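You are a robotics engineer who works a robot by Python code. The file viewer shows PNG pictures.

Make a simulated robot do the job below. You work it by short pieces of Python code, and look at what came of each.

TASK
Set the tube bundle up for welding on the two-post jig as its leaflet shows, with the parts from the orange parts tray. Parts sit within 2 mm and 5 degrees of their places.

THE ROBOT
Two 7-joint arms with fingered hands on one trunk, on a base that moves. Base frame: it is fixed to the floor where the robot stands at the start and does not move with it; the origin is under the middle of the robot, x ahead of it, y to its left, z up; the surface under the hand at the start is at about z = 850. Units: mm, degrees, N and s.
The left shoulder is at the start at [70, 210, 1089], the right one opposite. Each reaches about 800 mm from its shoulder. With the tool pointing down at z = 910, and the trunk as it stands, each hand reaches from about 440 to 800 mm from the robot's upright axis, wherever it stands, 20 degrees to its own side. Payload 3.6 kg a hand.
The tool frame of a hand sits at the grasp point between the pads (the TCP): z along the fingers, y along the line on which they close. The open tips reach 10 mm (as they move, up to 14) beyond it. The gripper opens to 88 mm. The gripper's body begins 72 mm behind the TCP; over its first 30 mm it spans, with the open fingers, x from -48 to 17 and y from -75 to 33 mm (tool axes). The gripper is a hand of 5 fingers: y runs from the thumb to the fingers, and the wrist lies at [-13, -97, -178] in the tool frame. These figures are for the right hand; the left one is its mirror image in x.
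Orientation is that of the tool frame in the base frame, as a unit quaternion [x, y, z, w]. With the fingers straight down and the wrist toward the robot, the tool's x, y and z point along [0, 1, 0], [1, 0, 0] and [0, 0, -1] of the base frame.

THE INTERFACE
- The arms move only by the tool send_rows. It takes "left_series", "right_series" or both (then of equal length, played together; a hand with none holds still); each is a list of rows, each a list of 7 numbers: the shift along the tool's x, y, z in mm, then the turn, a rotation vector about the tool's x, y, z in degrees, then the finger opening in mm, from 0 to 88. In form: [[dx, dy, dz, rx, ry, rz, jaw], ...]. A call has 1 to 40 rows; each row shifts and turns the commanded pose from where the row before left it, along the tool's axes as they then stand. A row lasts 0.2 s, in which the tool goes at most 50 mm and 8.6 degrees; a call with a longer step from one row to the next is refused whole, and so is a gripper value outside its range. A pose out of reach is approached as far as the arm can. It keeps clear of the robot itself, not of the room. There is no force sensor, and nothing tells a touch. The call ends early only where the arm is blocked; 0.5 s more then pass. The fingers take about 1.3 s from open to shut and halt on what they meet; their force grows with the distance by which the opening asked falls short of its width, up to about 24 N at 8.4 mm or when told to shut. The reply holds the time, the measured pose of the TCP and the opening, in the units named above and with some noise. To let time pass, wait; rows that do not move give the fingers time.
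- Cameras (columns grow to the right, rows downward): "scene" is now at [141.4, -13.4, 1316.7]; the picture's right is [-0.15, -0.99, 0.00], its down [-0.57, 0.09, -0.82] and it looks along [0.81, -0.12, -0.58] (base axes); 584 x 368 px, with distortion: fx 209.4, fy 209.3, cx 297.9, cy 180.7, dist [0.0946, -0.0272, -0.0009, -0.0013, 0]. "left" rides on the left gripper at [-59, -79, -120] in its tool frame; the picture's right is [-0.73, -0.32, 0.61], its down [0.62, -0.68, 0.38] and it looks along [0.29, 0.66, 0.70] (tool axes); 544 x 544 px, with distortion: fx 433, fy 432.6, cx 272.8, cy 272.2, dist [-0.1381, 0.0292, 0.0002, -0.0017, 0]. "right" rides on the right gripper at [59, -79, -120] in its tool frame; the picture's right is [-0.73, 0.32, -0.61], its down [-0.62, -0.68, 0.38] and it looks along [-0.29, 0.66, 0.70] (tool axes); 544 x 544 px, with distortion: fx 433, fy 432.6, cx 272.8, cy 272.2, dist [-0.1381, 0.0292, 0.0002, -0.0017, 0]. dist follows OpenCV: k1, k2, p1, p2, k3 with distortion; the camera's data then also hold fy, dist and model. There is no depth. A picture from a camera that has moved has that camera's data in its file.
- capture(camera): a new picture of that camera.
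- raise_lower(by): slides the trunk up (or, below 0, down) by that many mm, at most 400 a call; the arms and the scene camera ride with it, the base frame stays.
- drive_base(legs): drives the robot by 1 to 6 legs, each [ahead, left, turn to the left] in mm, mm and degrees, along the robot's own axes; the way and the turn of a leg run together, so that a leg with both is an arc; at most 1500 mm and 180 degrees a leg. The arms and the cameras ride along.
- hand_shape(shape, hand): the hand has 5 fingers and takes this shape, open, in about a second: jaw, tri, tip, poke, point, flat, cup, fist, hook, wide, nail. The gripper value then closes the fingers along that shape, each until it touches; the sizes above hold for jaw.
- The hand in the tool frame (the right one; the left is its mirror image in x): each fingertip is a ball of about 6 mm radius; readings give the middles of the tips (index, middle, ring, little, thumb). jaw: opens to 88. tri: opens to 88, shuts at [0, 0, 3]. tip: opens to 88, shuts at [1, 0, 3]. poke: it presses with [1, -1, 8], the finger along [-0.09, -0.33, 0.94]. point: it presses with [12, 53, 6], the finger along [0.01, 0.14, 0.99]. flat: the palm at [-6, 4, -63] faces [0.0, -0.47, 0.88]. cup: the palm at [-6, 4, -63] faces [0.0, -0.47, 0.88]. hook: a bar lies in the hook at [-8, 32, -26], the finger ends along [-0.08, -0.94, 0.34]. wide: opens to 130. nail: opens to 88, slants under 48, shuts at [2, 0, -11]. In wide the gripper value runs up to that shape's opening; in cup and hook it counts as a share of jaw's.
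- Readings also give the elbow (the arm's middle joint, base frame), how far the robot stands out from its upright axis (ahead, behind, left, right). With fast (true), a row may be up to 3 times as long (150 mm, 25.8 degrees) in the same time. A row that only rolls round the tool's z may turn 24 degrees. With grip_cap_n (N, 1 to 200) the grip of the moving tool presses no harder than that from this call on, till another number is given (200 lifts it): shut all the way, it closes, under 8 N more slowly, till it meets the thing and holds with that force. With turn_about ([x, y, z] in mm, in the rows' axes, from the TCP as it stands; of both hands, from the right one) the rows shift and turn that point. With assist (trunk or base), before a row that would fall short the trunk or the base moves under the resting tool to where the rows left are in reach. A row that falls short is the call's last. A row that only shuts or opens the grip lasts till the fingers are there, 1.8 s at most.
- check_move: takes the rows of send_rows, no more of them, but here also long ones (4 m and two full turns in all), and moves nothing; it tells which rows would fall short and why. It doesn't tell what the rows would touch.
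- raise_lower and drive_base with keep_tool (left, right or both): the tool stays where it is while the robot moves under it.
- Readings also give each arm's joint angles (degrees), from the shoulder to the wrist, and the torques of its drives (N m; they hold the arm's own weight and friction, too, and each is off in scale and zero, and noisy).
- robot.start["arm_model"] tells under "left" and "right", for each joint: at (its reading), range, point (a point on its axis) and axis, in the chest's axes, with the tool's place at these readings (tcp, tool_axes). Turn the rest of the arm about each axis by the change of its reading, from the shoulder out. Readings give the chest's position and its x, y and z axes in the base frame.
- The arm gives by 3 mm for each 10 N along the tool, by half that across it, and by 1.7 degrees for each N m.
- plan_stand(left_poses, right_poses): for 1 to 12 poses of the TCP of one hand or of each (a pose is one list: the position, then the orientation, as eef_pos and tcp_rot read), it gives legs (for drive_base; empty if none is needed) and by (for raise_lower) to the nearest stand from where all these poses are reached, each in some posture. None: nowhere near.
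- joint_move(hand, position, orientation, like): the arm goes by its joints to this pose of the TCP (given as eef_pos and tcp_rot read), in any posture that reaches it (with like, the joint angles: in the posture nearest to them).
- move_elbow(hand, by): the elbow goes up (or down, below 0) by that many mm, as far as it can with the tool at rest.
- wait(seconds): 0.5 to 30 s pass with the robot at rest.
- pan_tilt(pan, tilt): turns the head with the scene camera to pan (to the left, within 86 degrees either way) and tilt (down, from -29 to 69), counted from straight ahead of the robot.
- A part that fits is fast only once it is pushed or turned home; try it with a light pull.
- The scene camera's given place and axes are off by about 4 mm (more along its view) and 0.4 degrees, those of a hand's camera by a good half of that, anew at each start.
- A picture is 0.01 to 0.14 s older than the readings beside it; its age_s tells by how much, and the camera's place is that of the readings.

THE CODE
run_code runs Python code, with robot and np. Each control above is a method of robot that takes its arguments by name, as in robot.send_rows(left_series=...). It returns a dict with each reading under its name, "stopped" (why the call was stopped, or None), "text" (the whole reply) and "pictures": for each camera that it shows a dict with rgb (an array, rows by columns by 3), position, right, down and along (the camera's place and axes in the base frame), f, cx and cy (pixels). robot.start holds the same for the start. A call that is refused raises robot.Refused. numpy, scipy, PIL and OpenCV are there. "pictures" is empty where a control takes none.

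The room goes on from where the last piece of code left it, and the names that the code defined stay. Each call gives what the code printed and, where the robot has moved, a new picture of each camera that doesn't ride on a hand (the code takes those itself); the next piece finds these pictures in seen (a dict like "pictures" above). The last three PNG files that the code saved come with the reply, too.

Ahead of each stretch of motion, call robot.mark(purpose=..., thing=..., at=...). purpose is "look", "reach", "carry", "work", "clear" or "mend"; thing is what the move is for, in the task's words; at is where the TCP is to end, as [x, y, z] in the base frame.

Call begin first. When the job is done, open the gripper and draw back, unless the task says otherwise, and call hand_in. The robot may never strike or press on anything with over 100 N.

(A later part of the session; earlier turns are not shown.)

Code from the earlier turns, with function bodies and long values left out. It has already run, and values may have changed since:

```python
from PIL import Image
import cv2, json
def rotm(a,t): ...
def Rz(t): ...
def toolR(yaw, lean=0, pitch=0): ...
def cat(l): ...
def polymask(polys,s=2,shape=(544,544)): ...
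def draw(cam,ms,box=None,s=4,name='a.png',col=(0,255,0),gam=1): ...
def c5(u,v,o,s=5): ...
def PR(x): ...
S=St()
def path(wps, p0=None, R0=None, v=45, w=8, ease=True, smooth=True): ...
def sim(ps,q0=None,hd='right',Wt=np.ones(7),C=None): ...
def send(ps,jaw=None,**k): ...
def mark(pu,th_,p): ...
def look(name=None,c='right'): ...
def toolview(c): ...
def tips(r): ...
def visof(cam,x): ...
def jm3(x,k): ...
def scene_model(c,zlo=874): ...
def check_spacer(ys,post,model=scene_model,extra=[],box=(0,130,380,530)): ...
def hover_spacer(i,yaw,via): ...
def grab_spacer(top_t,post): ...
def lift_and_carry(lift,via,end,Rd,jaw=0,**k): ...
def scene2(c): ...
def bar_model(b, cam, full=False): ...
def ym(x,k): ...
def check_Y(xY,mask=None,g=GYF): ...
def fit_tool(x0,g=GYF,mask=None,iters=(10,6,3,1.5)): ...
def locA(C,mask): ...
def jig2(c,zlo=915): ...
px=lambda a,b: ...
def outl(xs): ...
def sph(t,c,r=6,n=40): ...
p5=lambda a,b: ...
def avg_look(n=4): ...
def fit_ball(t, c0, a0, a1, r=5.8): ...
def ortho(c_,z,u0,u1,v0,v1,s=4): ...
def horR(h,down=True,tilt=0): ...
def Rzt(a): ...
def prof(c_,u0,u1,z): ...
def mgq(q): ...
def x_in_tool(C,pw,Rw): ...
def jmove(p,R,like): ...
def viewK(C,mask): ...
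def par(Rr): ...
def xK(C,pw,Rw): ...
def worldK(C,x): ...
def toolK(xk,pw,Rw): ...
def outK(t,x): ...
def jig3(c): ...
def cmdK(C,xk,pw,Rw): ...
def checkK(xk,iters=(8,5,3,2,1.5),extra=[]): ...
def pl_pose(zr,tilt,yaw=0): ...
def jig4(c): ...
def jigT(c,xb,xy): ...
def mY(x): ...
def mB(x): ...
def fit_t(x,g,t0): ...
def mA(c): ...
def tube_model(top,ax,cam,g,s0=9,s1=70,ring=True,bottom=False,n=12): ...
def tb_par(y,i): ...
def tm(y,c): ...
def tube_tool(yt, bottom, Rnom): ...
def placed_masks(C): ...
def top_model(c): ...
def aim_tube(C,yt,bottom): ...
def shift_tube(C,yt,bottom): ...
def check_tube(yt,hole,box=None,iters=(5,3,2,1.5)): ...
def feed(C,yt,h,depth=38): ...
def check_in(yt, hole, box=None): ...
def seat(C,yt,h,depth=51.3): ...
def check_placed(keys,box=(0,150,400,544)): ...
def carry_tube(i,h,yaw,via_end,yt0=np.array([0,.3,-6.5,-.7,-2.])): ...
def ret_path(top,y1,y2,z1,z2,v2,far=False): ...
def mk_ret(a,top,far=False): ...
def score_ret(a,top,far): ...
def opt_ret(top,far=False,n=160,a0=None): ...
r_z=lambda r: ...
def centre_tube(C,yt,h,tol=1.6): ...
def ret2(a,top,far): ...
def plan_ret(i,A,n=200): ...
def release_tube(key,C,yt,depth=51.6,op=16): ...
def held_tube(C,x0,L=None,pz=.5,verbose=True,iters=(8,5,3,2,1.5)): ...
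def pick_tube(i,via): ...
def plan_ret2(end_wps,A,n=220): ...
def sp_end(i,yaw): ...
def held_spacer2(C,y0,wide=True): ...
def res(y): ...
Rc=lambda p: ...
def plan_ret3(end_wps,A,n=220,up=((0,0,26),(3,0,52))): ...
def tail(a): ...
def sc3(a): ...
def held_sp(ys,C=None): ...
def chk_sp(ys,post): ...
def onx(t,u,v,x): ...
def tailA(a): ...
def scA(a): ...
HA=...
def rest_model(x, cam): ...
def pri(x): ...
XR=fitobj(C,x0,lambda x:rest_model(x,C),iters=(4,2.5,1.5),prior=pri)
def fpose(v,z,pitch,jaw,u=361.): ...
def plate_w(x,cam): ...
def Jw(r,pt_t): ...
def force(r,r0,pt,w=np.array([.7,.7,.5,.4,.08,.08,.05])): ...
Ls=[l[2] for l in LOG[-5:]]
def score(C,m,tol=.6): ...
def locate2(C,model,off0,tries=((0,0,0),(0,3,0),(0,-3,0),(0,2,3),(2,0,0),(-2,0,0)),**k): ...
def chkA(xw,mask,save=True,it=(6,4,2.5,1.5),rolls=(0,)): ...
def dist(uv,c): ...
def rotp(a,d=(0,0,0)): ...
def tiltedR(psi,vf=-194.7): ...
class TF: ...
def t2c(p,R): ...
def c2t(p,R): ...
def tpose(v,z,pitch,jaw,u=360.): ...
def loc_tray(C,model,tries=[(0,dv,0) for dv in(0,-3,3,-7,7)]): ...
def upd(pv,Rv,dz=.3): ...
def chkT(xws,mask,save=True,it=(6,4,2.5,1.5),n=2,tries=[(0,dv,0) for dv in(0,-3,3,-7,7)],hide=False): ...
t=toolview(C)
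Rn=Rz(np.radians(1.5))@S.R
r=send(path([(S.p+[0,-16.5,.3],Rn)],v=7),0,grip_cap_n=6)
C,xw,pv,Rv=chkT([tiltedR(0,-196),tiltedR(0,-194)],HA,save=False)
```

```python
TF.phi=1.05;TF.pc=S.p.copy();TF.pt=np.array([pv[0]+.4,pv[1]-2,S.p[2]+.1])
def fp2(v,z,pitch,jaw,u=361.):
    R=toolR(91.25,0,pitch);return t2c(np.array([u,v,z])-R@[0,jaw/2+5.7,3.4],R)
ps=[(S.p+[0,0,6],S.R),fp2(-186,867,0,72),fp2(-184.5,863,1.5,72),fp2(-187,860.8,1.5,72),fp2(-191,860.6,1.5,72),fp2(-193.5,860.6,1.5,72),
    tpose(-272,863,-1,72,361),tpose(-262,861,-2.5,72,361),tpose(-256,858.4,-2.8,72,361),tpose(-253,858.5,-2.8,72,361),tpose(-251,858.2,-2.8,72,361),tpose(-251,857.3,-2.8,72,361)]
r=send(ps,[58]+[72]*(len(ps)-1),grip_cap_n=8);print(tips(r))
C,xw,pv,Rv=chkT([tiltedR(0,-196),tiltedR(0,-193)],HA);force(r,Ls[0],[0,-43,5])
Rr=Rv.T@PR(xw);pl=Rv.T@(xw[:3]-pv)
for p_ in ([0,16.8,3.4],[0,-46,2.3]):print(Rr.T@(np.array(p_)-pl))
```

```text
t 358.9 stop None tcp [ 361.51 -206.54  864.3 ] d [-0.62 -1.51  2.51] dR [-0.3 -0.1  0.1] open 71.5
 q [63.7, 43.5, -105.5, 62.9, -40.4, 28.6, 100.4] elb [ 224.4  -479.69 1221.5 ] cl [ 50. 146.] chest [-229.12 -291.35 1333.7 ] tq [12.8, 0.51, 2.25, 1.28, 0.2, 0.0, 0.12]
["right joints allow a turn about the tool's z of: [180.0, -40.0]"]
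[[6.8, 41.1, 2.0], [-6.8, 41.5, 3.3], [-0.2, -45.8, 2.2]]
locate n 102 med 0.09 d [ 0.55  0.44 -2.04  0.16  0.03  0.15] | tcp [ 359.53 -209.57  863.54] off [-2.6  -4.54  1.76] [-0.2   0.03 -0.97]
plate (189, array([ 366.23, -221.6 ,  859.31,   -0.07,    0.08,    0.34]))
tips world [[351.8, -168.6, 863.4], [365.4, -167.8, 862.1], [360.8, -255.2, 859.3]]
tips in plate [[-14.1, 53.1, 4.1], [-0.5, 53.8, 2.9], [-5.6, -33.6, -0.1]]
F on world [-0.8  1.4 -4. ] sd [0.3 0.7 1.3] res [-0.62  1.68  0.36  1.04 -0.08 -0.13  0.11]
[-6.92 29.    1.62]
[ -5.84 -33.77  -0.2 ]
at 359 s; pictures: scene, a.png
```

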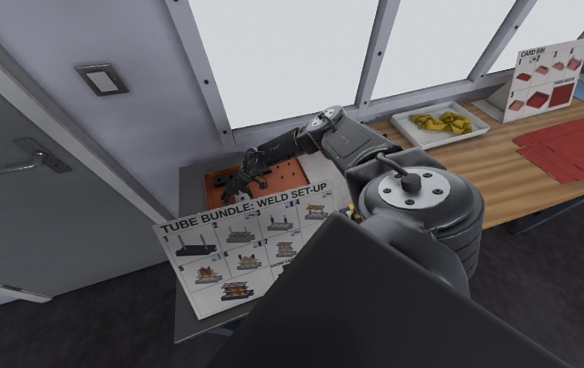

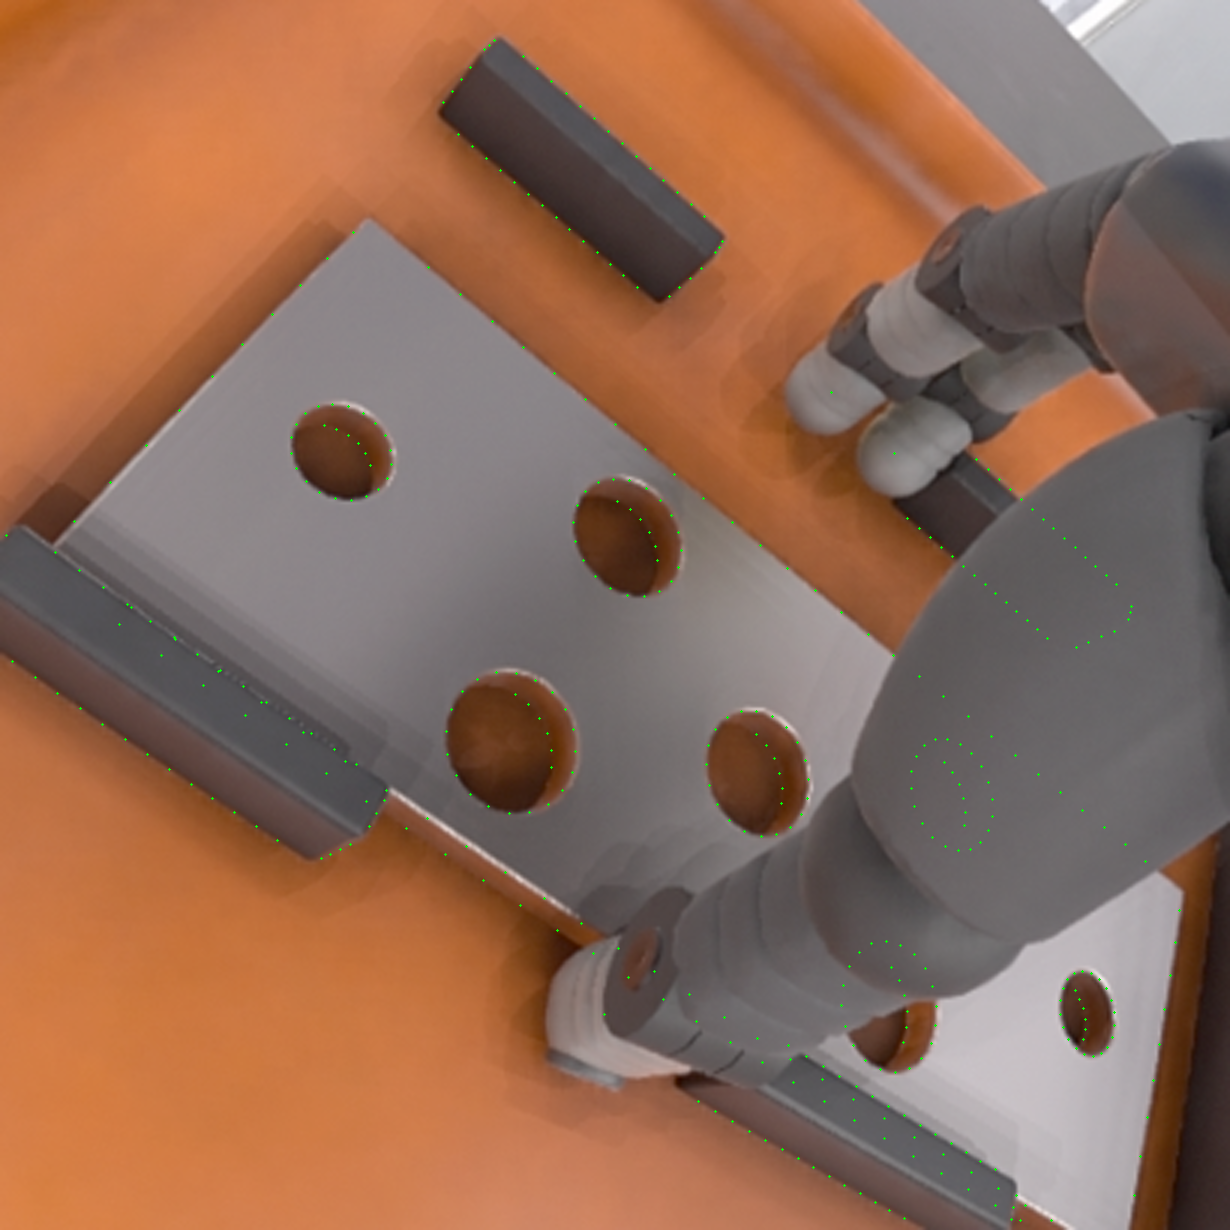

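```python
r=send([(S.p+[0,.6,0],S.R)],72)
r=send([(S.p,S.R)],0,grip_cap_n=8);print(tips(r))
C,xw,pv,Rv=chkT([xw,xw+[0,4,0,0,0,0],xw+[0,8,0,0,0,-1]],HA);force(r,Ls[0],[0,-10,5])
```

```text
t 359.7 stop None tcp [ 361.55 -206.18  864.1 ] d [-0.58 -1.75  2.31] dR [-0.7 -0.1 -0. ] open 71.8
 q [63.9, 43.3, -105.8, 62.7, -40.5, 28.6, 100.8] elb [ 226.51 -480.29 1222.1 ] cl [ 50. 146.] chest [-229.53 -291.53 1333.7 ] tq [12.26, -0.2, 2.4, 1.88, 0.22, -0.17, 0.05]
["right joints allow a turn about the tool's z of: [180.0, -40.0]"]
t 360.6 stop None tcp [ 362.14 -203.79  863.2 ] d [0.   0.64 1.41] dR [-0.6 -0.   0.1] open 61.8
 q [63.7, 43.2, -105.6, 62.7, -40.4, 28.5, 100.6] elb [ 223.27 -478.86 1220.6 ] cl [ 49. 146.] chest [-229.18 -290.65 1333.6 ] tq [11.29, 2.09, 2.15, 0.85, 0.1, 0.1, -0.08]
["right joints allow a turn about the tool's z of: [180.0, -40.0]"]
[[6.7, 29.2, 2.5], [-7.2, 32.0, 3.4], [0.2, -47.6, 1.7]]
locate n 102 med 0.08 d [ 0.42 -0.53 -0.44  0.22  0.13  0.1 ] | tcp [ 359.38 -207.05  863.02] off [-2.76 -2.62  1.23] [-0.17  0.11 -0.96]
plate (190, array([ 366.21, -220.57,  859.09,    0.04,    0.15,    0.1 ]))
tips world [[352.0, -177.9, 861.9], [365.8, -174.8, 861.1], [360.3, -254.5, 859.1]]
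tips in plate [[-14.2, 42.7, 2.7], [-0.3, 45.8, 2.0], [-6.0, -33.9, 0.0]]
F on world [-0.4  0.3 -4.5] sd [0.3 0.8 1.3] res [-1.71  2.46  0.8   1.11  0.05 -0.06 -0.04]
at 361 s; pictures: scene, a.png
```

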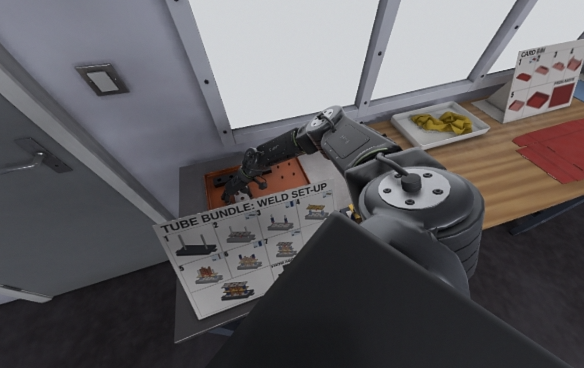

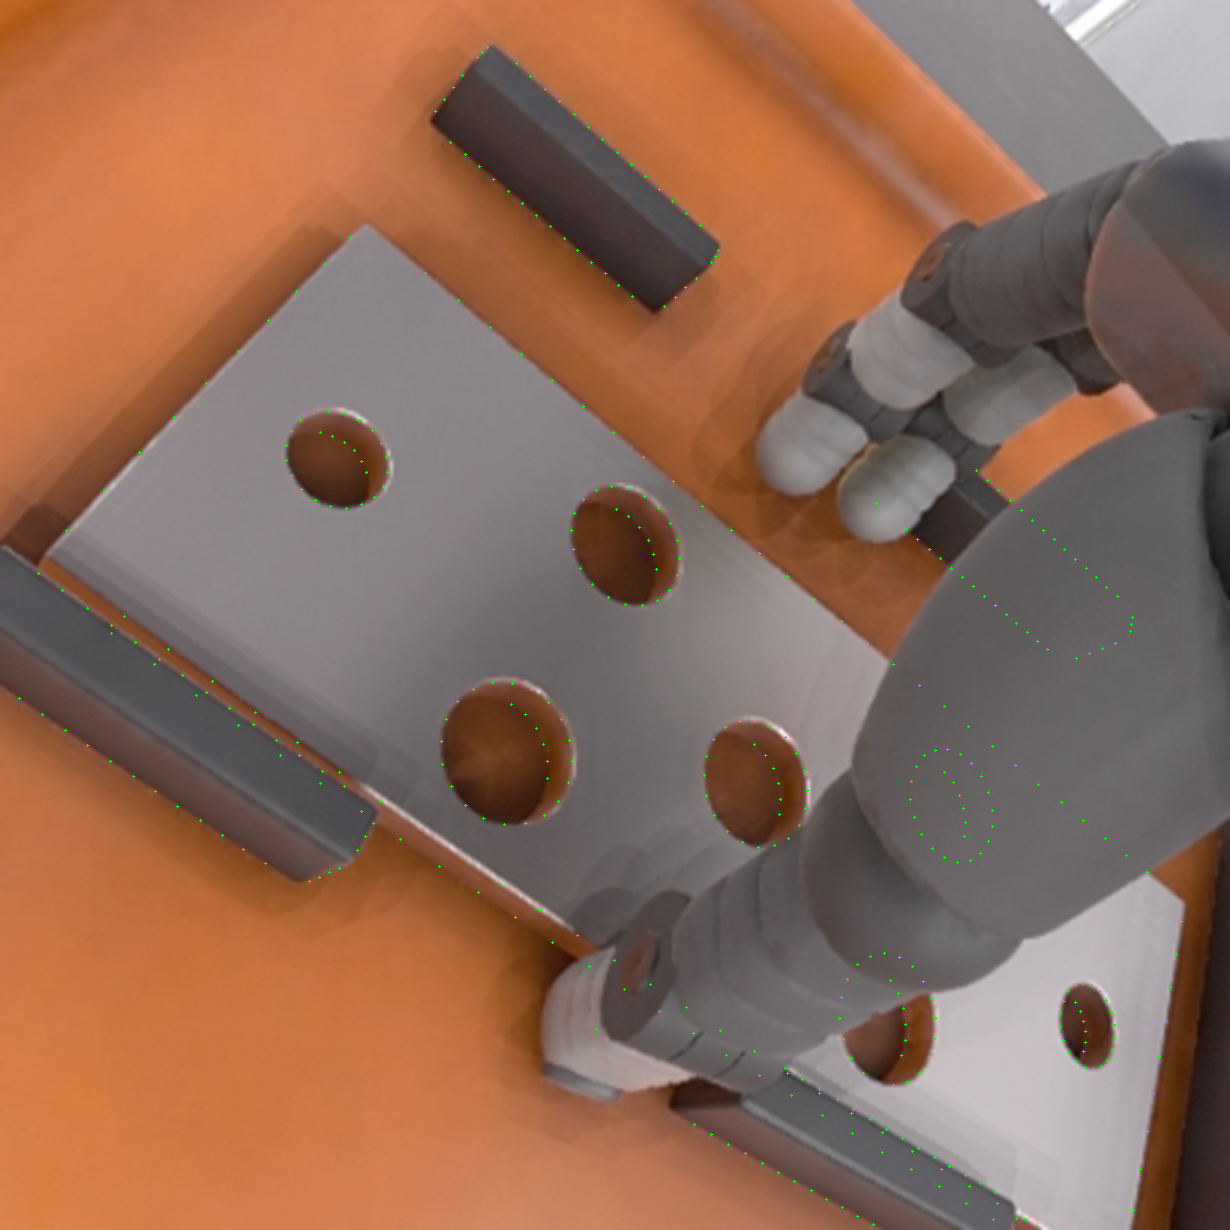

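```python
C=look();_=draw(C,[],(150,170,400,420),4,'b.png',gam=.7)
print(robot.capture(camera='right')['text'][:600])
```

```text
taken
at 361 s; pictures: b.png
```

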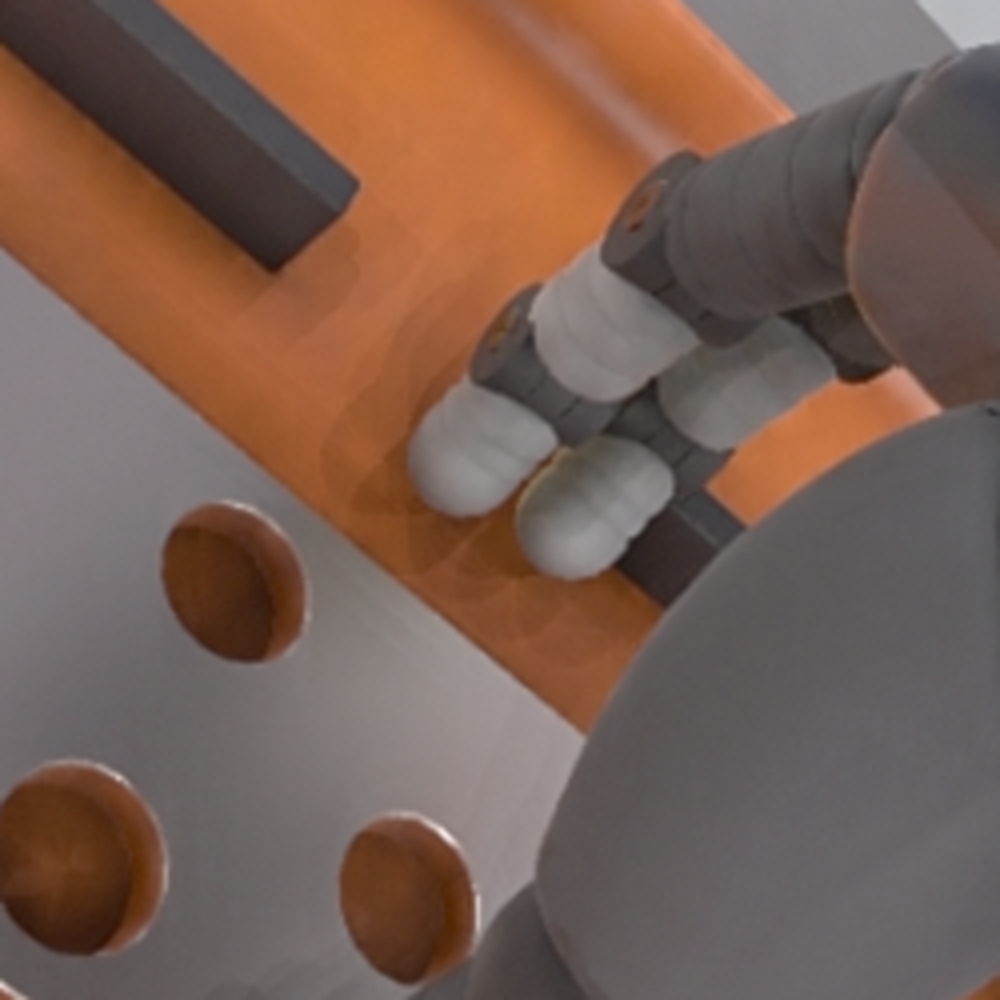

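```python
r=send([(S.p,S.R)],0,grip_cap_n=8);print(tips(r))
C,xw,pv,Rv=chkT([xw,xw+[0,4,0,0,0,0],xw+[0,8,0,0,0,-1]],HA);force(r,Ls[0],[0,-10,5])
```

```text
t 361.4 stop None tcp [ 362.22 -204.    863.4 ] d [0.09 0.44 1.61] dR [-0.4 -0.1  0.1] open 50.6
 q [63.7, 43.3, -105.5, 62.8, -40.3, 28.5, 100.5] elb [ 223.27 -478.86 1220.6 ] cl [ 52. 148.] chest [-226.65 -287.82 1334.1 ] tq [11.49, 1.98, 1.73, 0.48, 0.02, 0.02, -0.06]
["right joints allow a turn about the tool's z of: [180.0, -40.0]"]
[[7.0, 17.8, 3.1], [-6.5, 19.3, 2.5], [0.2, -47.6, 1.7]]
locate n 101 med 0.07 d [ 0.57 -0.54 -0.7   0.18  0.13  0.08] | tcp [ 359.5  -207.26  863.27] off [-2.64 -2.82  1.48] [-0.11  0.07 -1.02]
plate (192, array([ 366.2 , -220.6 ,  859.18,   -0.03,    0.08,    0.05]))
tips world [[352.1, -189.5, 861.0], [365.6, -187.7, 861.7], [360.4, -254.7, 859.3]]
tips in plate [[-14.1, 31.1, 1.8], [-0.6, 32.9, 2.5], [-5.9, -34.1, 0.1]]
F on world [ 0.1  0.1 -5.1] sd [0.3 0.8 1.3] res [-1.37  2.16  0.52  0.96  0.04 -0.07  0.  ]
at 361 s; pictures: scene, a.png
```

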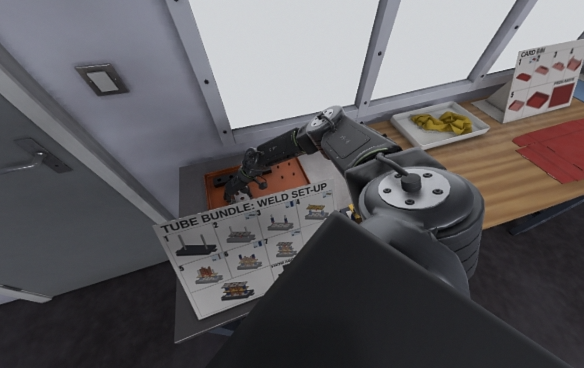

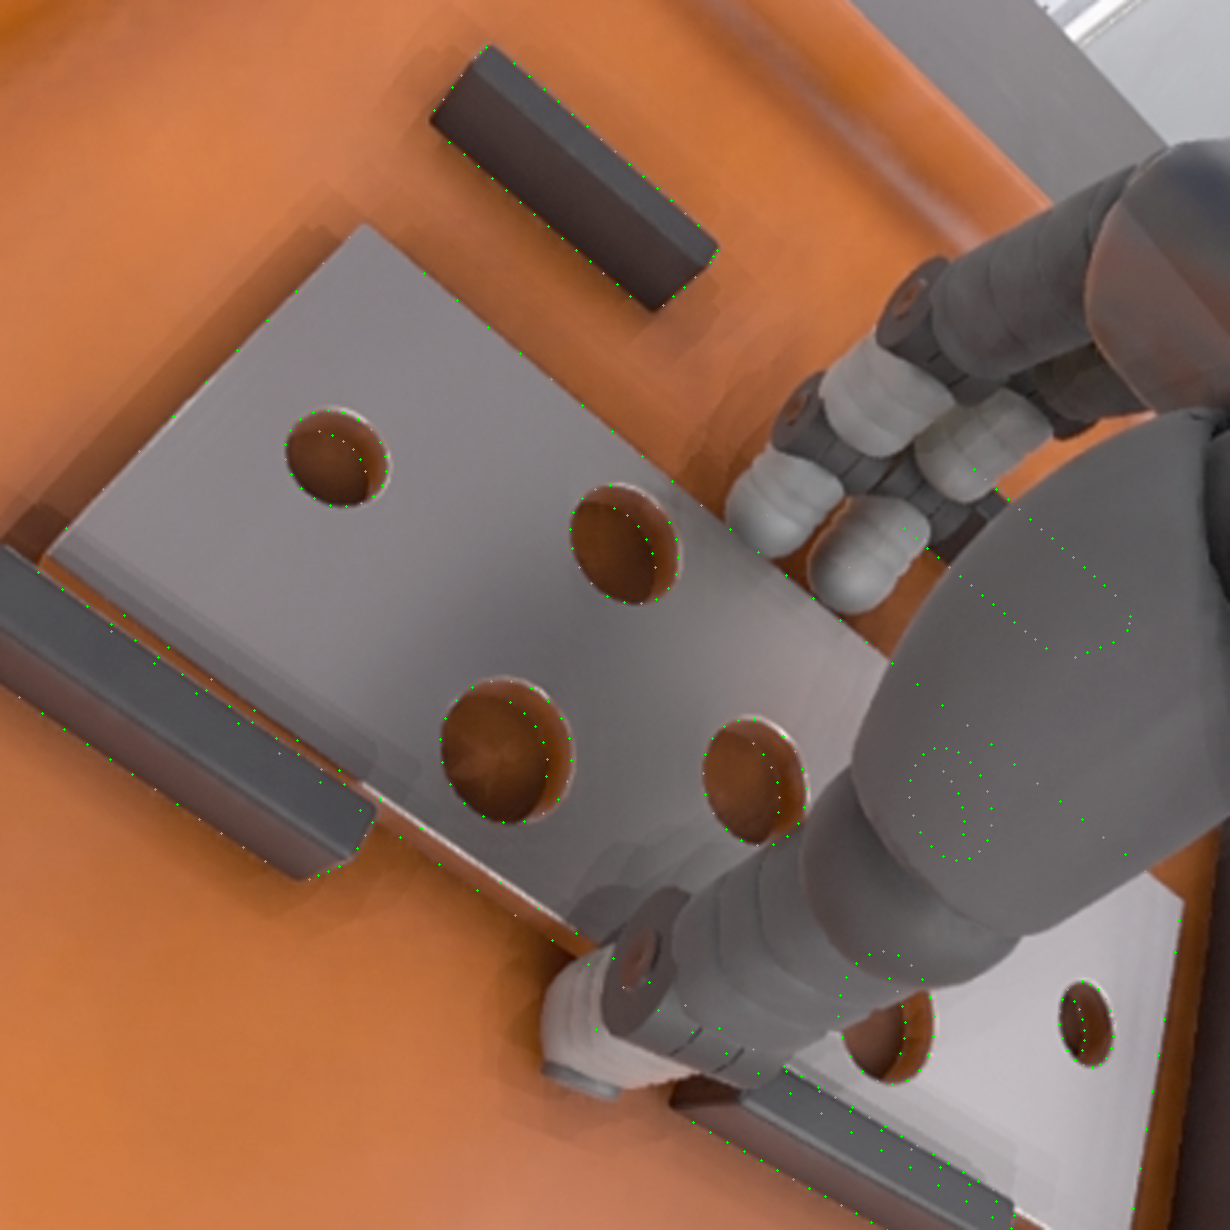

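```python
r=send([(S.p+[0,0,-.3],S.R@rotm([1,0,0],np.radians(.35)))],0,grip_cap_n=8);print(tips(r))
C,xw,pv,Rv=chkT([xw,xw+[0,3,0,0,0,0]],HA);force(r,Ls[0],[0,-10,5])
_=draw(C,[],(160,270,340,510),5,'b.png',gam=.7)
```

```text
t 362.3 stop None tcp [ 362.24 -204.14  863.3 ] d [0.1  0.3  1.81] dR [-0.4 -0.2 -0. ] open 48.1
 q [63.9, 43.2, -105.9, 62.7, -40.6, 28.5, 101.0] elb [ 224.29 -479.2  1219.4 ] cl [ 52. 148.] chest [-226.83 -288.18 1334.1 ] tq [12.34, 1.42, 1.8, 1.3, 0.04, 0.09, 0.06]
["right joints allow a turn about the tool's z of: [30.0, -40.0]"]
[[7.2, 18.0, 3.3], [-6.2, 17.5, 3.5], [-0.4, -46.2, 2.4]]
locate n 102 med 0.1 d [ 1.23 -0.55 -0.93  0.16 -0.05  0.23] | tcp [ 359.49 -207.41  863.18] off [-2.64 -2.98  1.69] [-0.08  0.15 -1.07]
plate (193, array([ 366.19, -221.01,  859.21,   -0.02,    0.16,    0.25]))
tips world [[351.9, -189.5, 860.6], [365.3, -189.7, 860.4], [360.9, -253.5, 858.9]]
tips in plate [[-14.2, 31.6, 1.4], [-0.8, 31.4, 1.2], [-5.5, -32.4, -0.4]]
F on world [-0.6  0.6 -4.3] sd [0.3 0.8 1.3] res [-0.7   2.06  0.35  1.36 -0.07 -0.1   0.08]
at 362 s; pictures: scene, a.png, b.png
```

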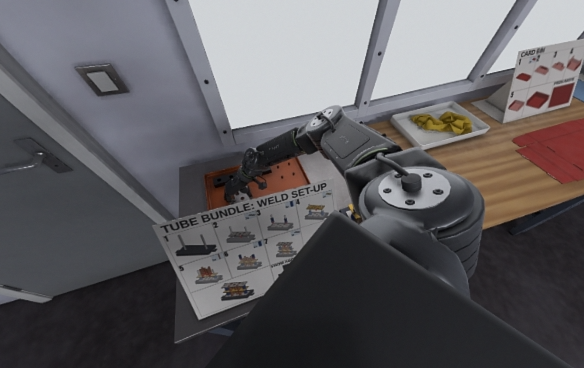

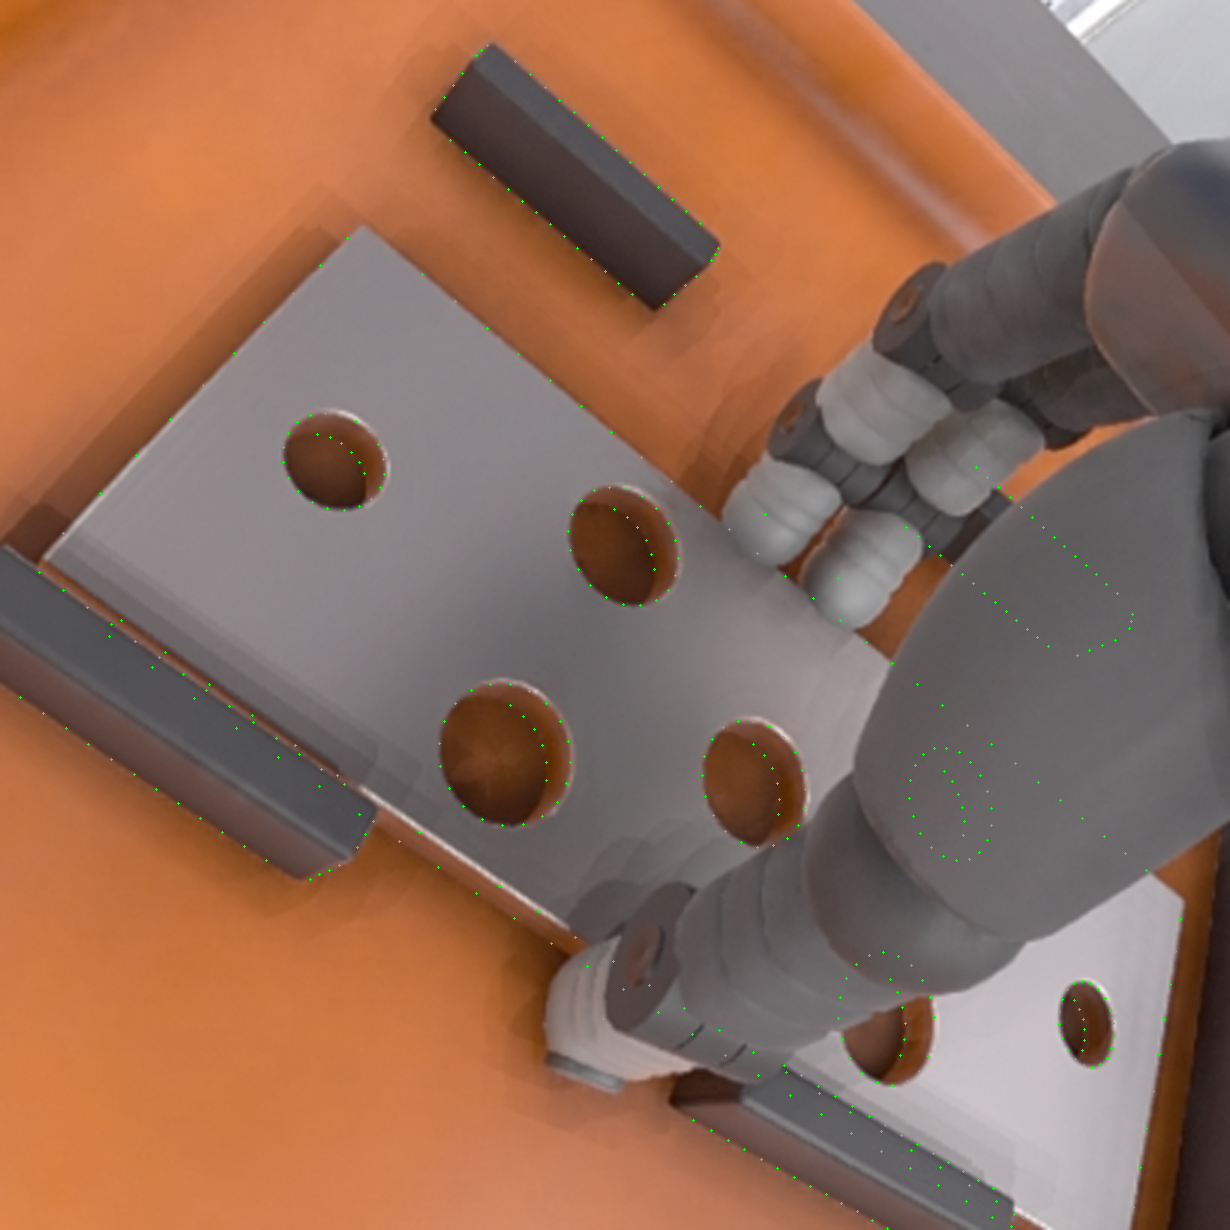

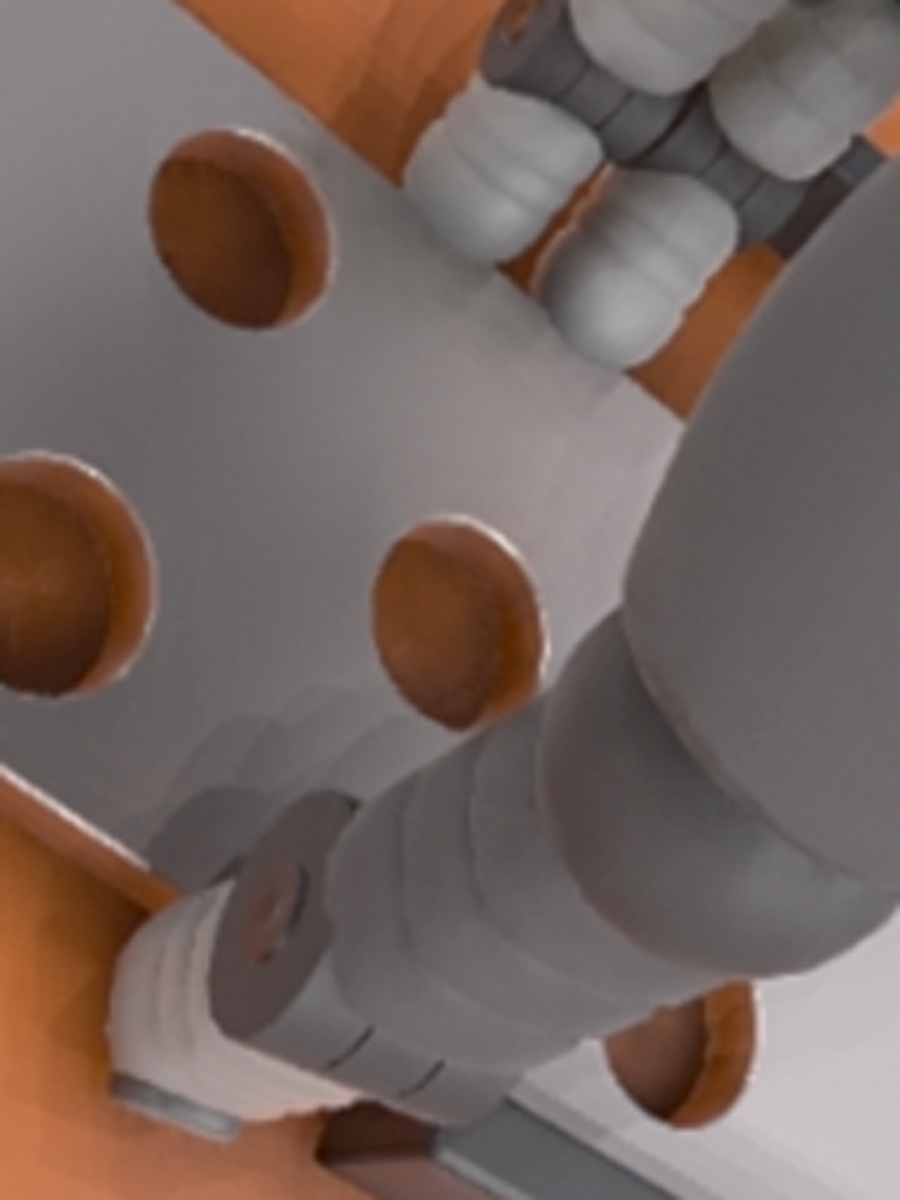

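```python
offN=pv-S.p;piv=np.array([360,-194.0,853.3])-offN
ax_=S.R[:,0].copy()
P0,R0_=S.p.copy(),S.R.copy();ey=np.array([R0_[0,1],R0_[1,1],0]);ey/=np.linalg.norm(ey)
seq=[(0,0,0),(0,0,0),(7.5,0,.6),(15.5,0,1.3),(21.5,-3,1.9),(21.5,-13,1.9),(21.5,-20,1.9)]
ps=[rotp(a,ey*dv+[0,0,dz]) for a,dv,dz in seq];o=sim(ps);print(np.min([x[2] for x in o],0),max(x[1] for x in o))
for p_,R_ in ps: print(p_+R_@[0,-46,2.3]+offN,p_+R_@[0,17.5,3.4]+offN)
mark('work','steel plate (top tube sheet): lift its edge onto the rests',ps[-1][0])
r=send(ps,0,grip_cap_n=10);print(tips(r))
C=look();Image.fromarray(cv2.resize((255*(C.rgb/255.)**.7).astype('u1'),None,fx=2,fy=2,interpolation=cv2.INTER_CUBIC)).save('b.png')
```

```text
[ 49.64 133.96] 0.08933092243479308
[ 361.33 -253.24  858.92] [ 358.78 -189.8   860.53]
[ 361.33 -253.24  858.92] [ 358.78 -189.8   860.53]
[ 361.28 -252.    867.2 ] [ 358.75 -188.89  860.52]
[ 361.18 -249.58  875.84] [ 358.71 -188.02  860.43]
[ 361.2  -250.06  882.14] [ 358.81 -190.44  860.37]
[ 361.6  -260.05  882.14] [ 359.21 -200.44  860.37]
[ 361.89 -267.05  882.14] [ 359.49 -207.43  860.37]
t 364.3 stop None tcp [ 361.09 -217.85  866.5 ] d [-1.66  2.01 -1.11] dR [ 0.1 -0.3  0. ] open 10.3
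 q [79.2, 33.8, -129.5, 64.1, -58.0, 31.1, 133.0] elb [ 241.46 -420.46 1270.1 ] cl [ 85. 130.] chest [-228.1  -287.37 1336.5 ] tq [15.86, 2.03, 0.94, -0.8, -0.33, 0.32, 0.02]
["right joints allow a turn about the tool's z of: [10.0, -30.0]"]
[[7.4, -0.8, 1.7], [-8.2, 2.4, 3.4], [0.6, -20.7, 2.1]]
at 364 s; pictures: scene, b.png
```

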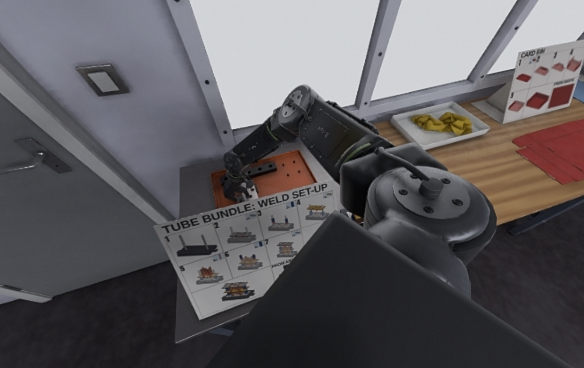

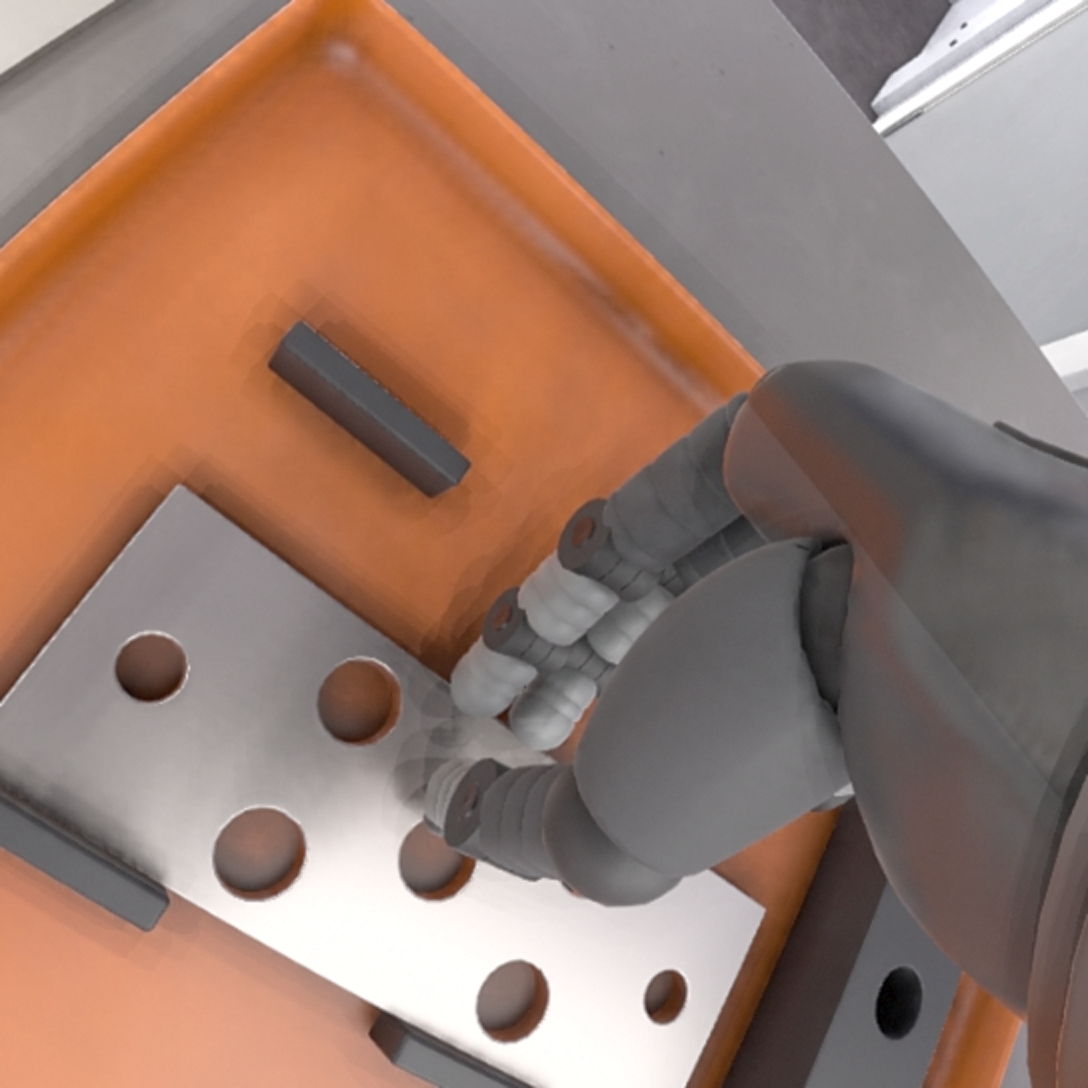

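```python
HC=[(415,810),(430,765),(450,690),(485,605),(560,520),(640,440),(780,350),(1088,420),(1088,1088),(1020,1020),(850,830),(640,915),(440,860)]
TF.pc=TF.pc+[0,-28,0]
C=avg_look(2);C.mask=polymask([HC])
pv,Rv=loc_tray(C,lambda c:cat([rest_model(XR,c),plate_w(tiltedR(0,-196.4),c)]),tries=[(du,dv,0) for du in(-2,2) for dv in(-8,-4,0,4,8)])
_=draw(C,[rest_model(XR,C),plate_w(tiltedR(0,-196.4),C)],None,2,'a.png',gam=.8)
upd(pv,Rv,0.1)
```

```text
locate n 281 med 0.28 d [-0.34  3.23 -1.95  0.04  0.28  1.17] | tcp [ 359.8  -194.36  868.86] off [-2.95 25.51  1.25] [ 0.69  0.25 -2.11]
tray shift [  0.85 -24.01] phi 2.105670289423104
at 366 s; pictures: a.png
```

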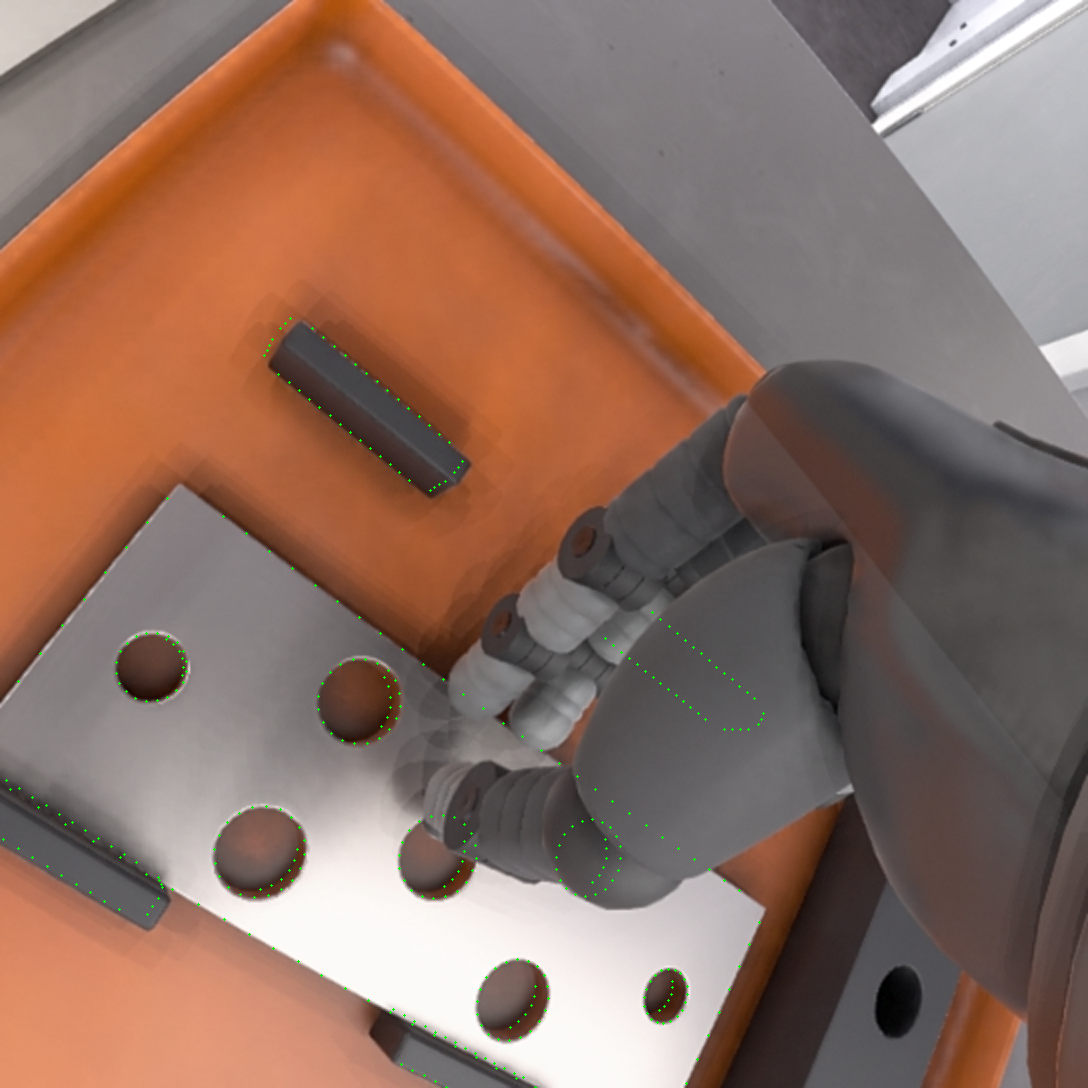

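```python
TF.pt[0]-=1.5;TF.pt[1]-=1.0
wps=[(S.p+[0,3,14],S.R),tpose(-262,878,3,72,361),tpose(-263,867,-2.8,72,361)]
ps=path(wps,v=16,w=7.5)+[tpose(*s_) for s_ in [(-261,861.5,-2.8,72,361),(-257,858.5,-2.8,72,361),(-254,858.4,-2.8,72,361),(-251.3,858.2,-2.8,72,361),(-251.3,857.3,-2.8,72,361)]]
r=send(ps,[25,50]+[72]*(len(ps)-2),grip_cap_n=8);print(tips(r))
def tiltedR(psi,vf=-194.7):
    a=np.radians(psi);return np.array([365.4,vf-27.05*np.cos(a)+6*np.sin(a),853.4+27.05*np.sin(a)+6*np.cos(a),-psi,0,1.0])
C,xw,pv,Rv=chkT([tiltedR(0,-196),tiltedR(0,-193)],HA);force(r,Ls[0],[0,-43,5])
Rr=Rv.T@PR(xw);pl=Rv.T@(xw[:3]-pv)
for p_ in ([0,17.5,3.4],[0,-46,2.3]):print(Rr.T@(np.array(p_)-pl))
```

```text
t 371.2 stop None tcp [ 363.96 -234.58  862.9 ] d [-0.65 -1.43  1.11] dR [-0.5  0.1  0. ] open 74.1
 q [60.8, 47.0, -101.2, 63.4, -42.0, 31.8, 97.5] elb [ 218.53 -499.75 1220.2 ] cl [ 49. 150.] chest [-227.52 -289.31 1336.8 ] tq [12.93, 1.21, 2.46, 1.78, 0.23, -0.1, 0.08]
["right joints allow a turn about the tool's z of: [190.0, -40.0]"]
[[6.5, 41.4, 4.0], [-7.3, 42.2, 2.8], [0.6, -45.9, 1.6]]
locate n 108 med 0.1 d [ 0.72  1.86 -2.74  0.17  0.01  0.31] | tcp [ 360.26 -211.23  863.47] off [-4.35 21.91  1.69] [-0.31  0.17 -2.14]
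plate (195, array([ 365.19, -223.4 ,  859.33,   -0.05,    0.09,    1.17]))
tips world [[352.9, -169.8, 861.3], [366.7, -168.8, 862.5], [360.6, -257.0, 859.9]]
tips in plate [[-11.2, 53.8, 2.0], [2.6, 54.6, 3.2], [-5.3, -33.5, 0.5]]
F on world [-0.4  1.7 -3.7] sd [0.3 0.7 1.3] res [-0.91  2.5   0.36  1.59 -0.06 -0.15  0.09]
[-4.71 29.9   1.54]
[ -4.66 -33.58  -0.19]
at 371 s; pictures: scene, a.png
```

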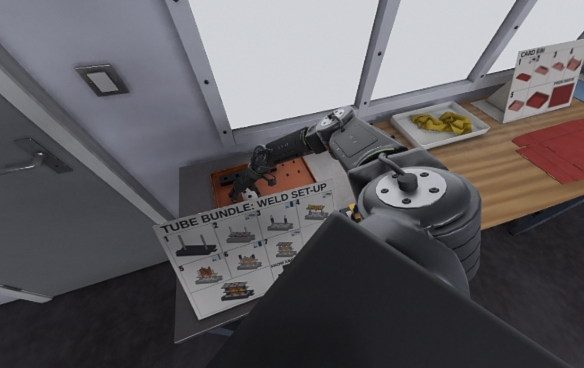

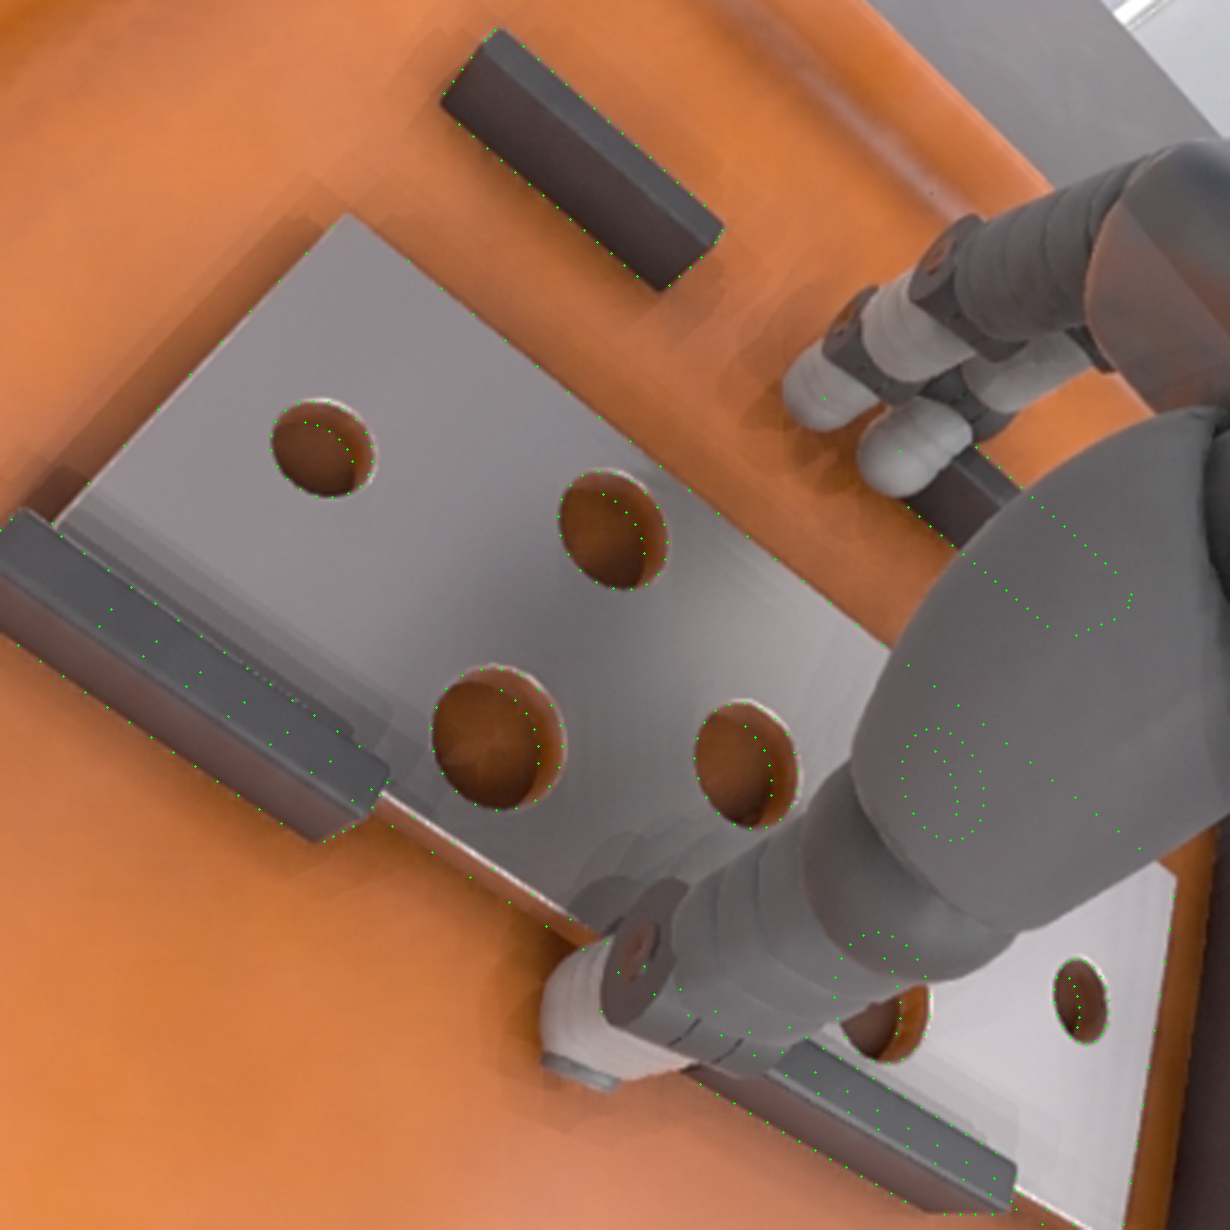

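```python
r=send([(S.p+[0,2.2,-.1],S.R@rotm([1,0,0],np.radians(.2)))],72)
r=send([(S.p,S.R)]*9,10,grip_cap_n=8);print(tips(r))
C,xw,pv,Rv=chkT([xw,xw+[0,3,0,0,0,0],xw+[0,8,0,0,0,-1]],HA);force(r,Ls[0],[0,-10,5])
```

```text
t 372.1 stop None tcp [ 364.13 -234.07  864.4 ] d [-0.48 -3.12  2.71] dR [-0.4 -0.   0.1] open 70.2
 q [61.0, 46.6, -101.4, 63.0, -42.2, 31.8, 97.8] elb [ 218.23 -499.49 1216.  ] cl [ 49. 150.] chest [-227.93 -289.48 1336.8 ] tq [11.61, 0.68, 2.49, 1.55, 0.23, -0.22, 0.02]
["right joints allow a turn about the tool's z of: [190.0, -40.0]"]
t 374.4 stop None tcp [ 364.9  -232.23  863.9 ] d [ 0.29 -1.29  2.21] dR [-0.3 -0.1 -0.1] open 49.2
 q [61.1, 46.7, -101.3, 63.2, -42.1, 31.8, 97.8] elb [ 218.74 -497.96 1218.4 ] cl [ 50. 149.] chest [-228.07 -289.49 1336.8 ] tq [9.72, 0.51, 1.57, 1.65, 0.12, 0.05, -0.03]
["right joints allow a turn about the tool's z of: [190.0, -40.0]"]
[[7.4, 29.1, 3.7], [-7.5, 28.0, 2.3], [-0.2, -34.4, 2.8]]
locate n 105 med 0.15 d [ 1.15  2.09 -3.46  0.39  0.41  0.19] | tcp [ 361.07 -208.73  864.87] off [-3.54 22.22  3.18] [ 0.34 -0.07 -2.1 ]
plate (49, array([ 366.02, -217.05,  860.56,    0.42,    1.08,   -0.08]))
tips world [[353.0, -179.6, 862.7], [368.0, -180.5, 864.0], [362.0, -242.9, 860.3]]
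tips in plate [[-13.1, 37.4, 1.6], [1.8, 36.6, 3.2], [-4.0, -25.9, -0.1]]
F on world [-0.9  2.9 -8.5] sd [0.3 0.8 1.3] res [-1.93  2.69  0.78  1.27  0.03 -0.08  0.  ]
at 374 s; pictures: scene, a.png
```

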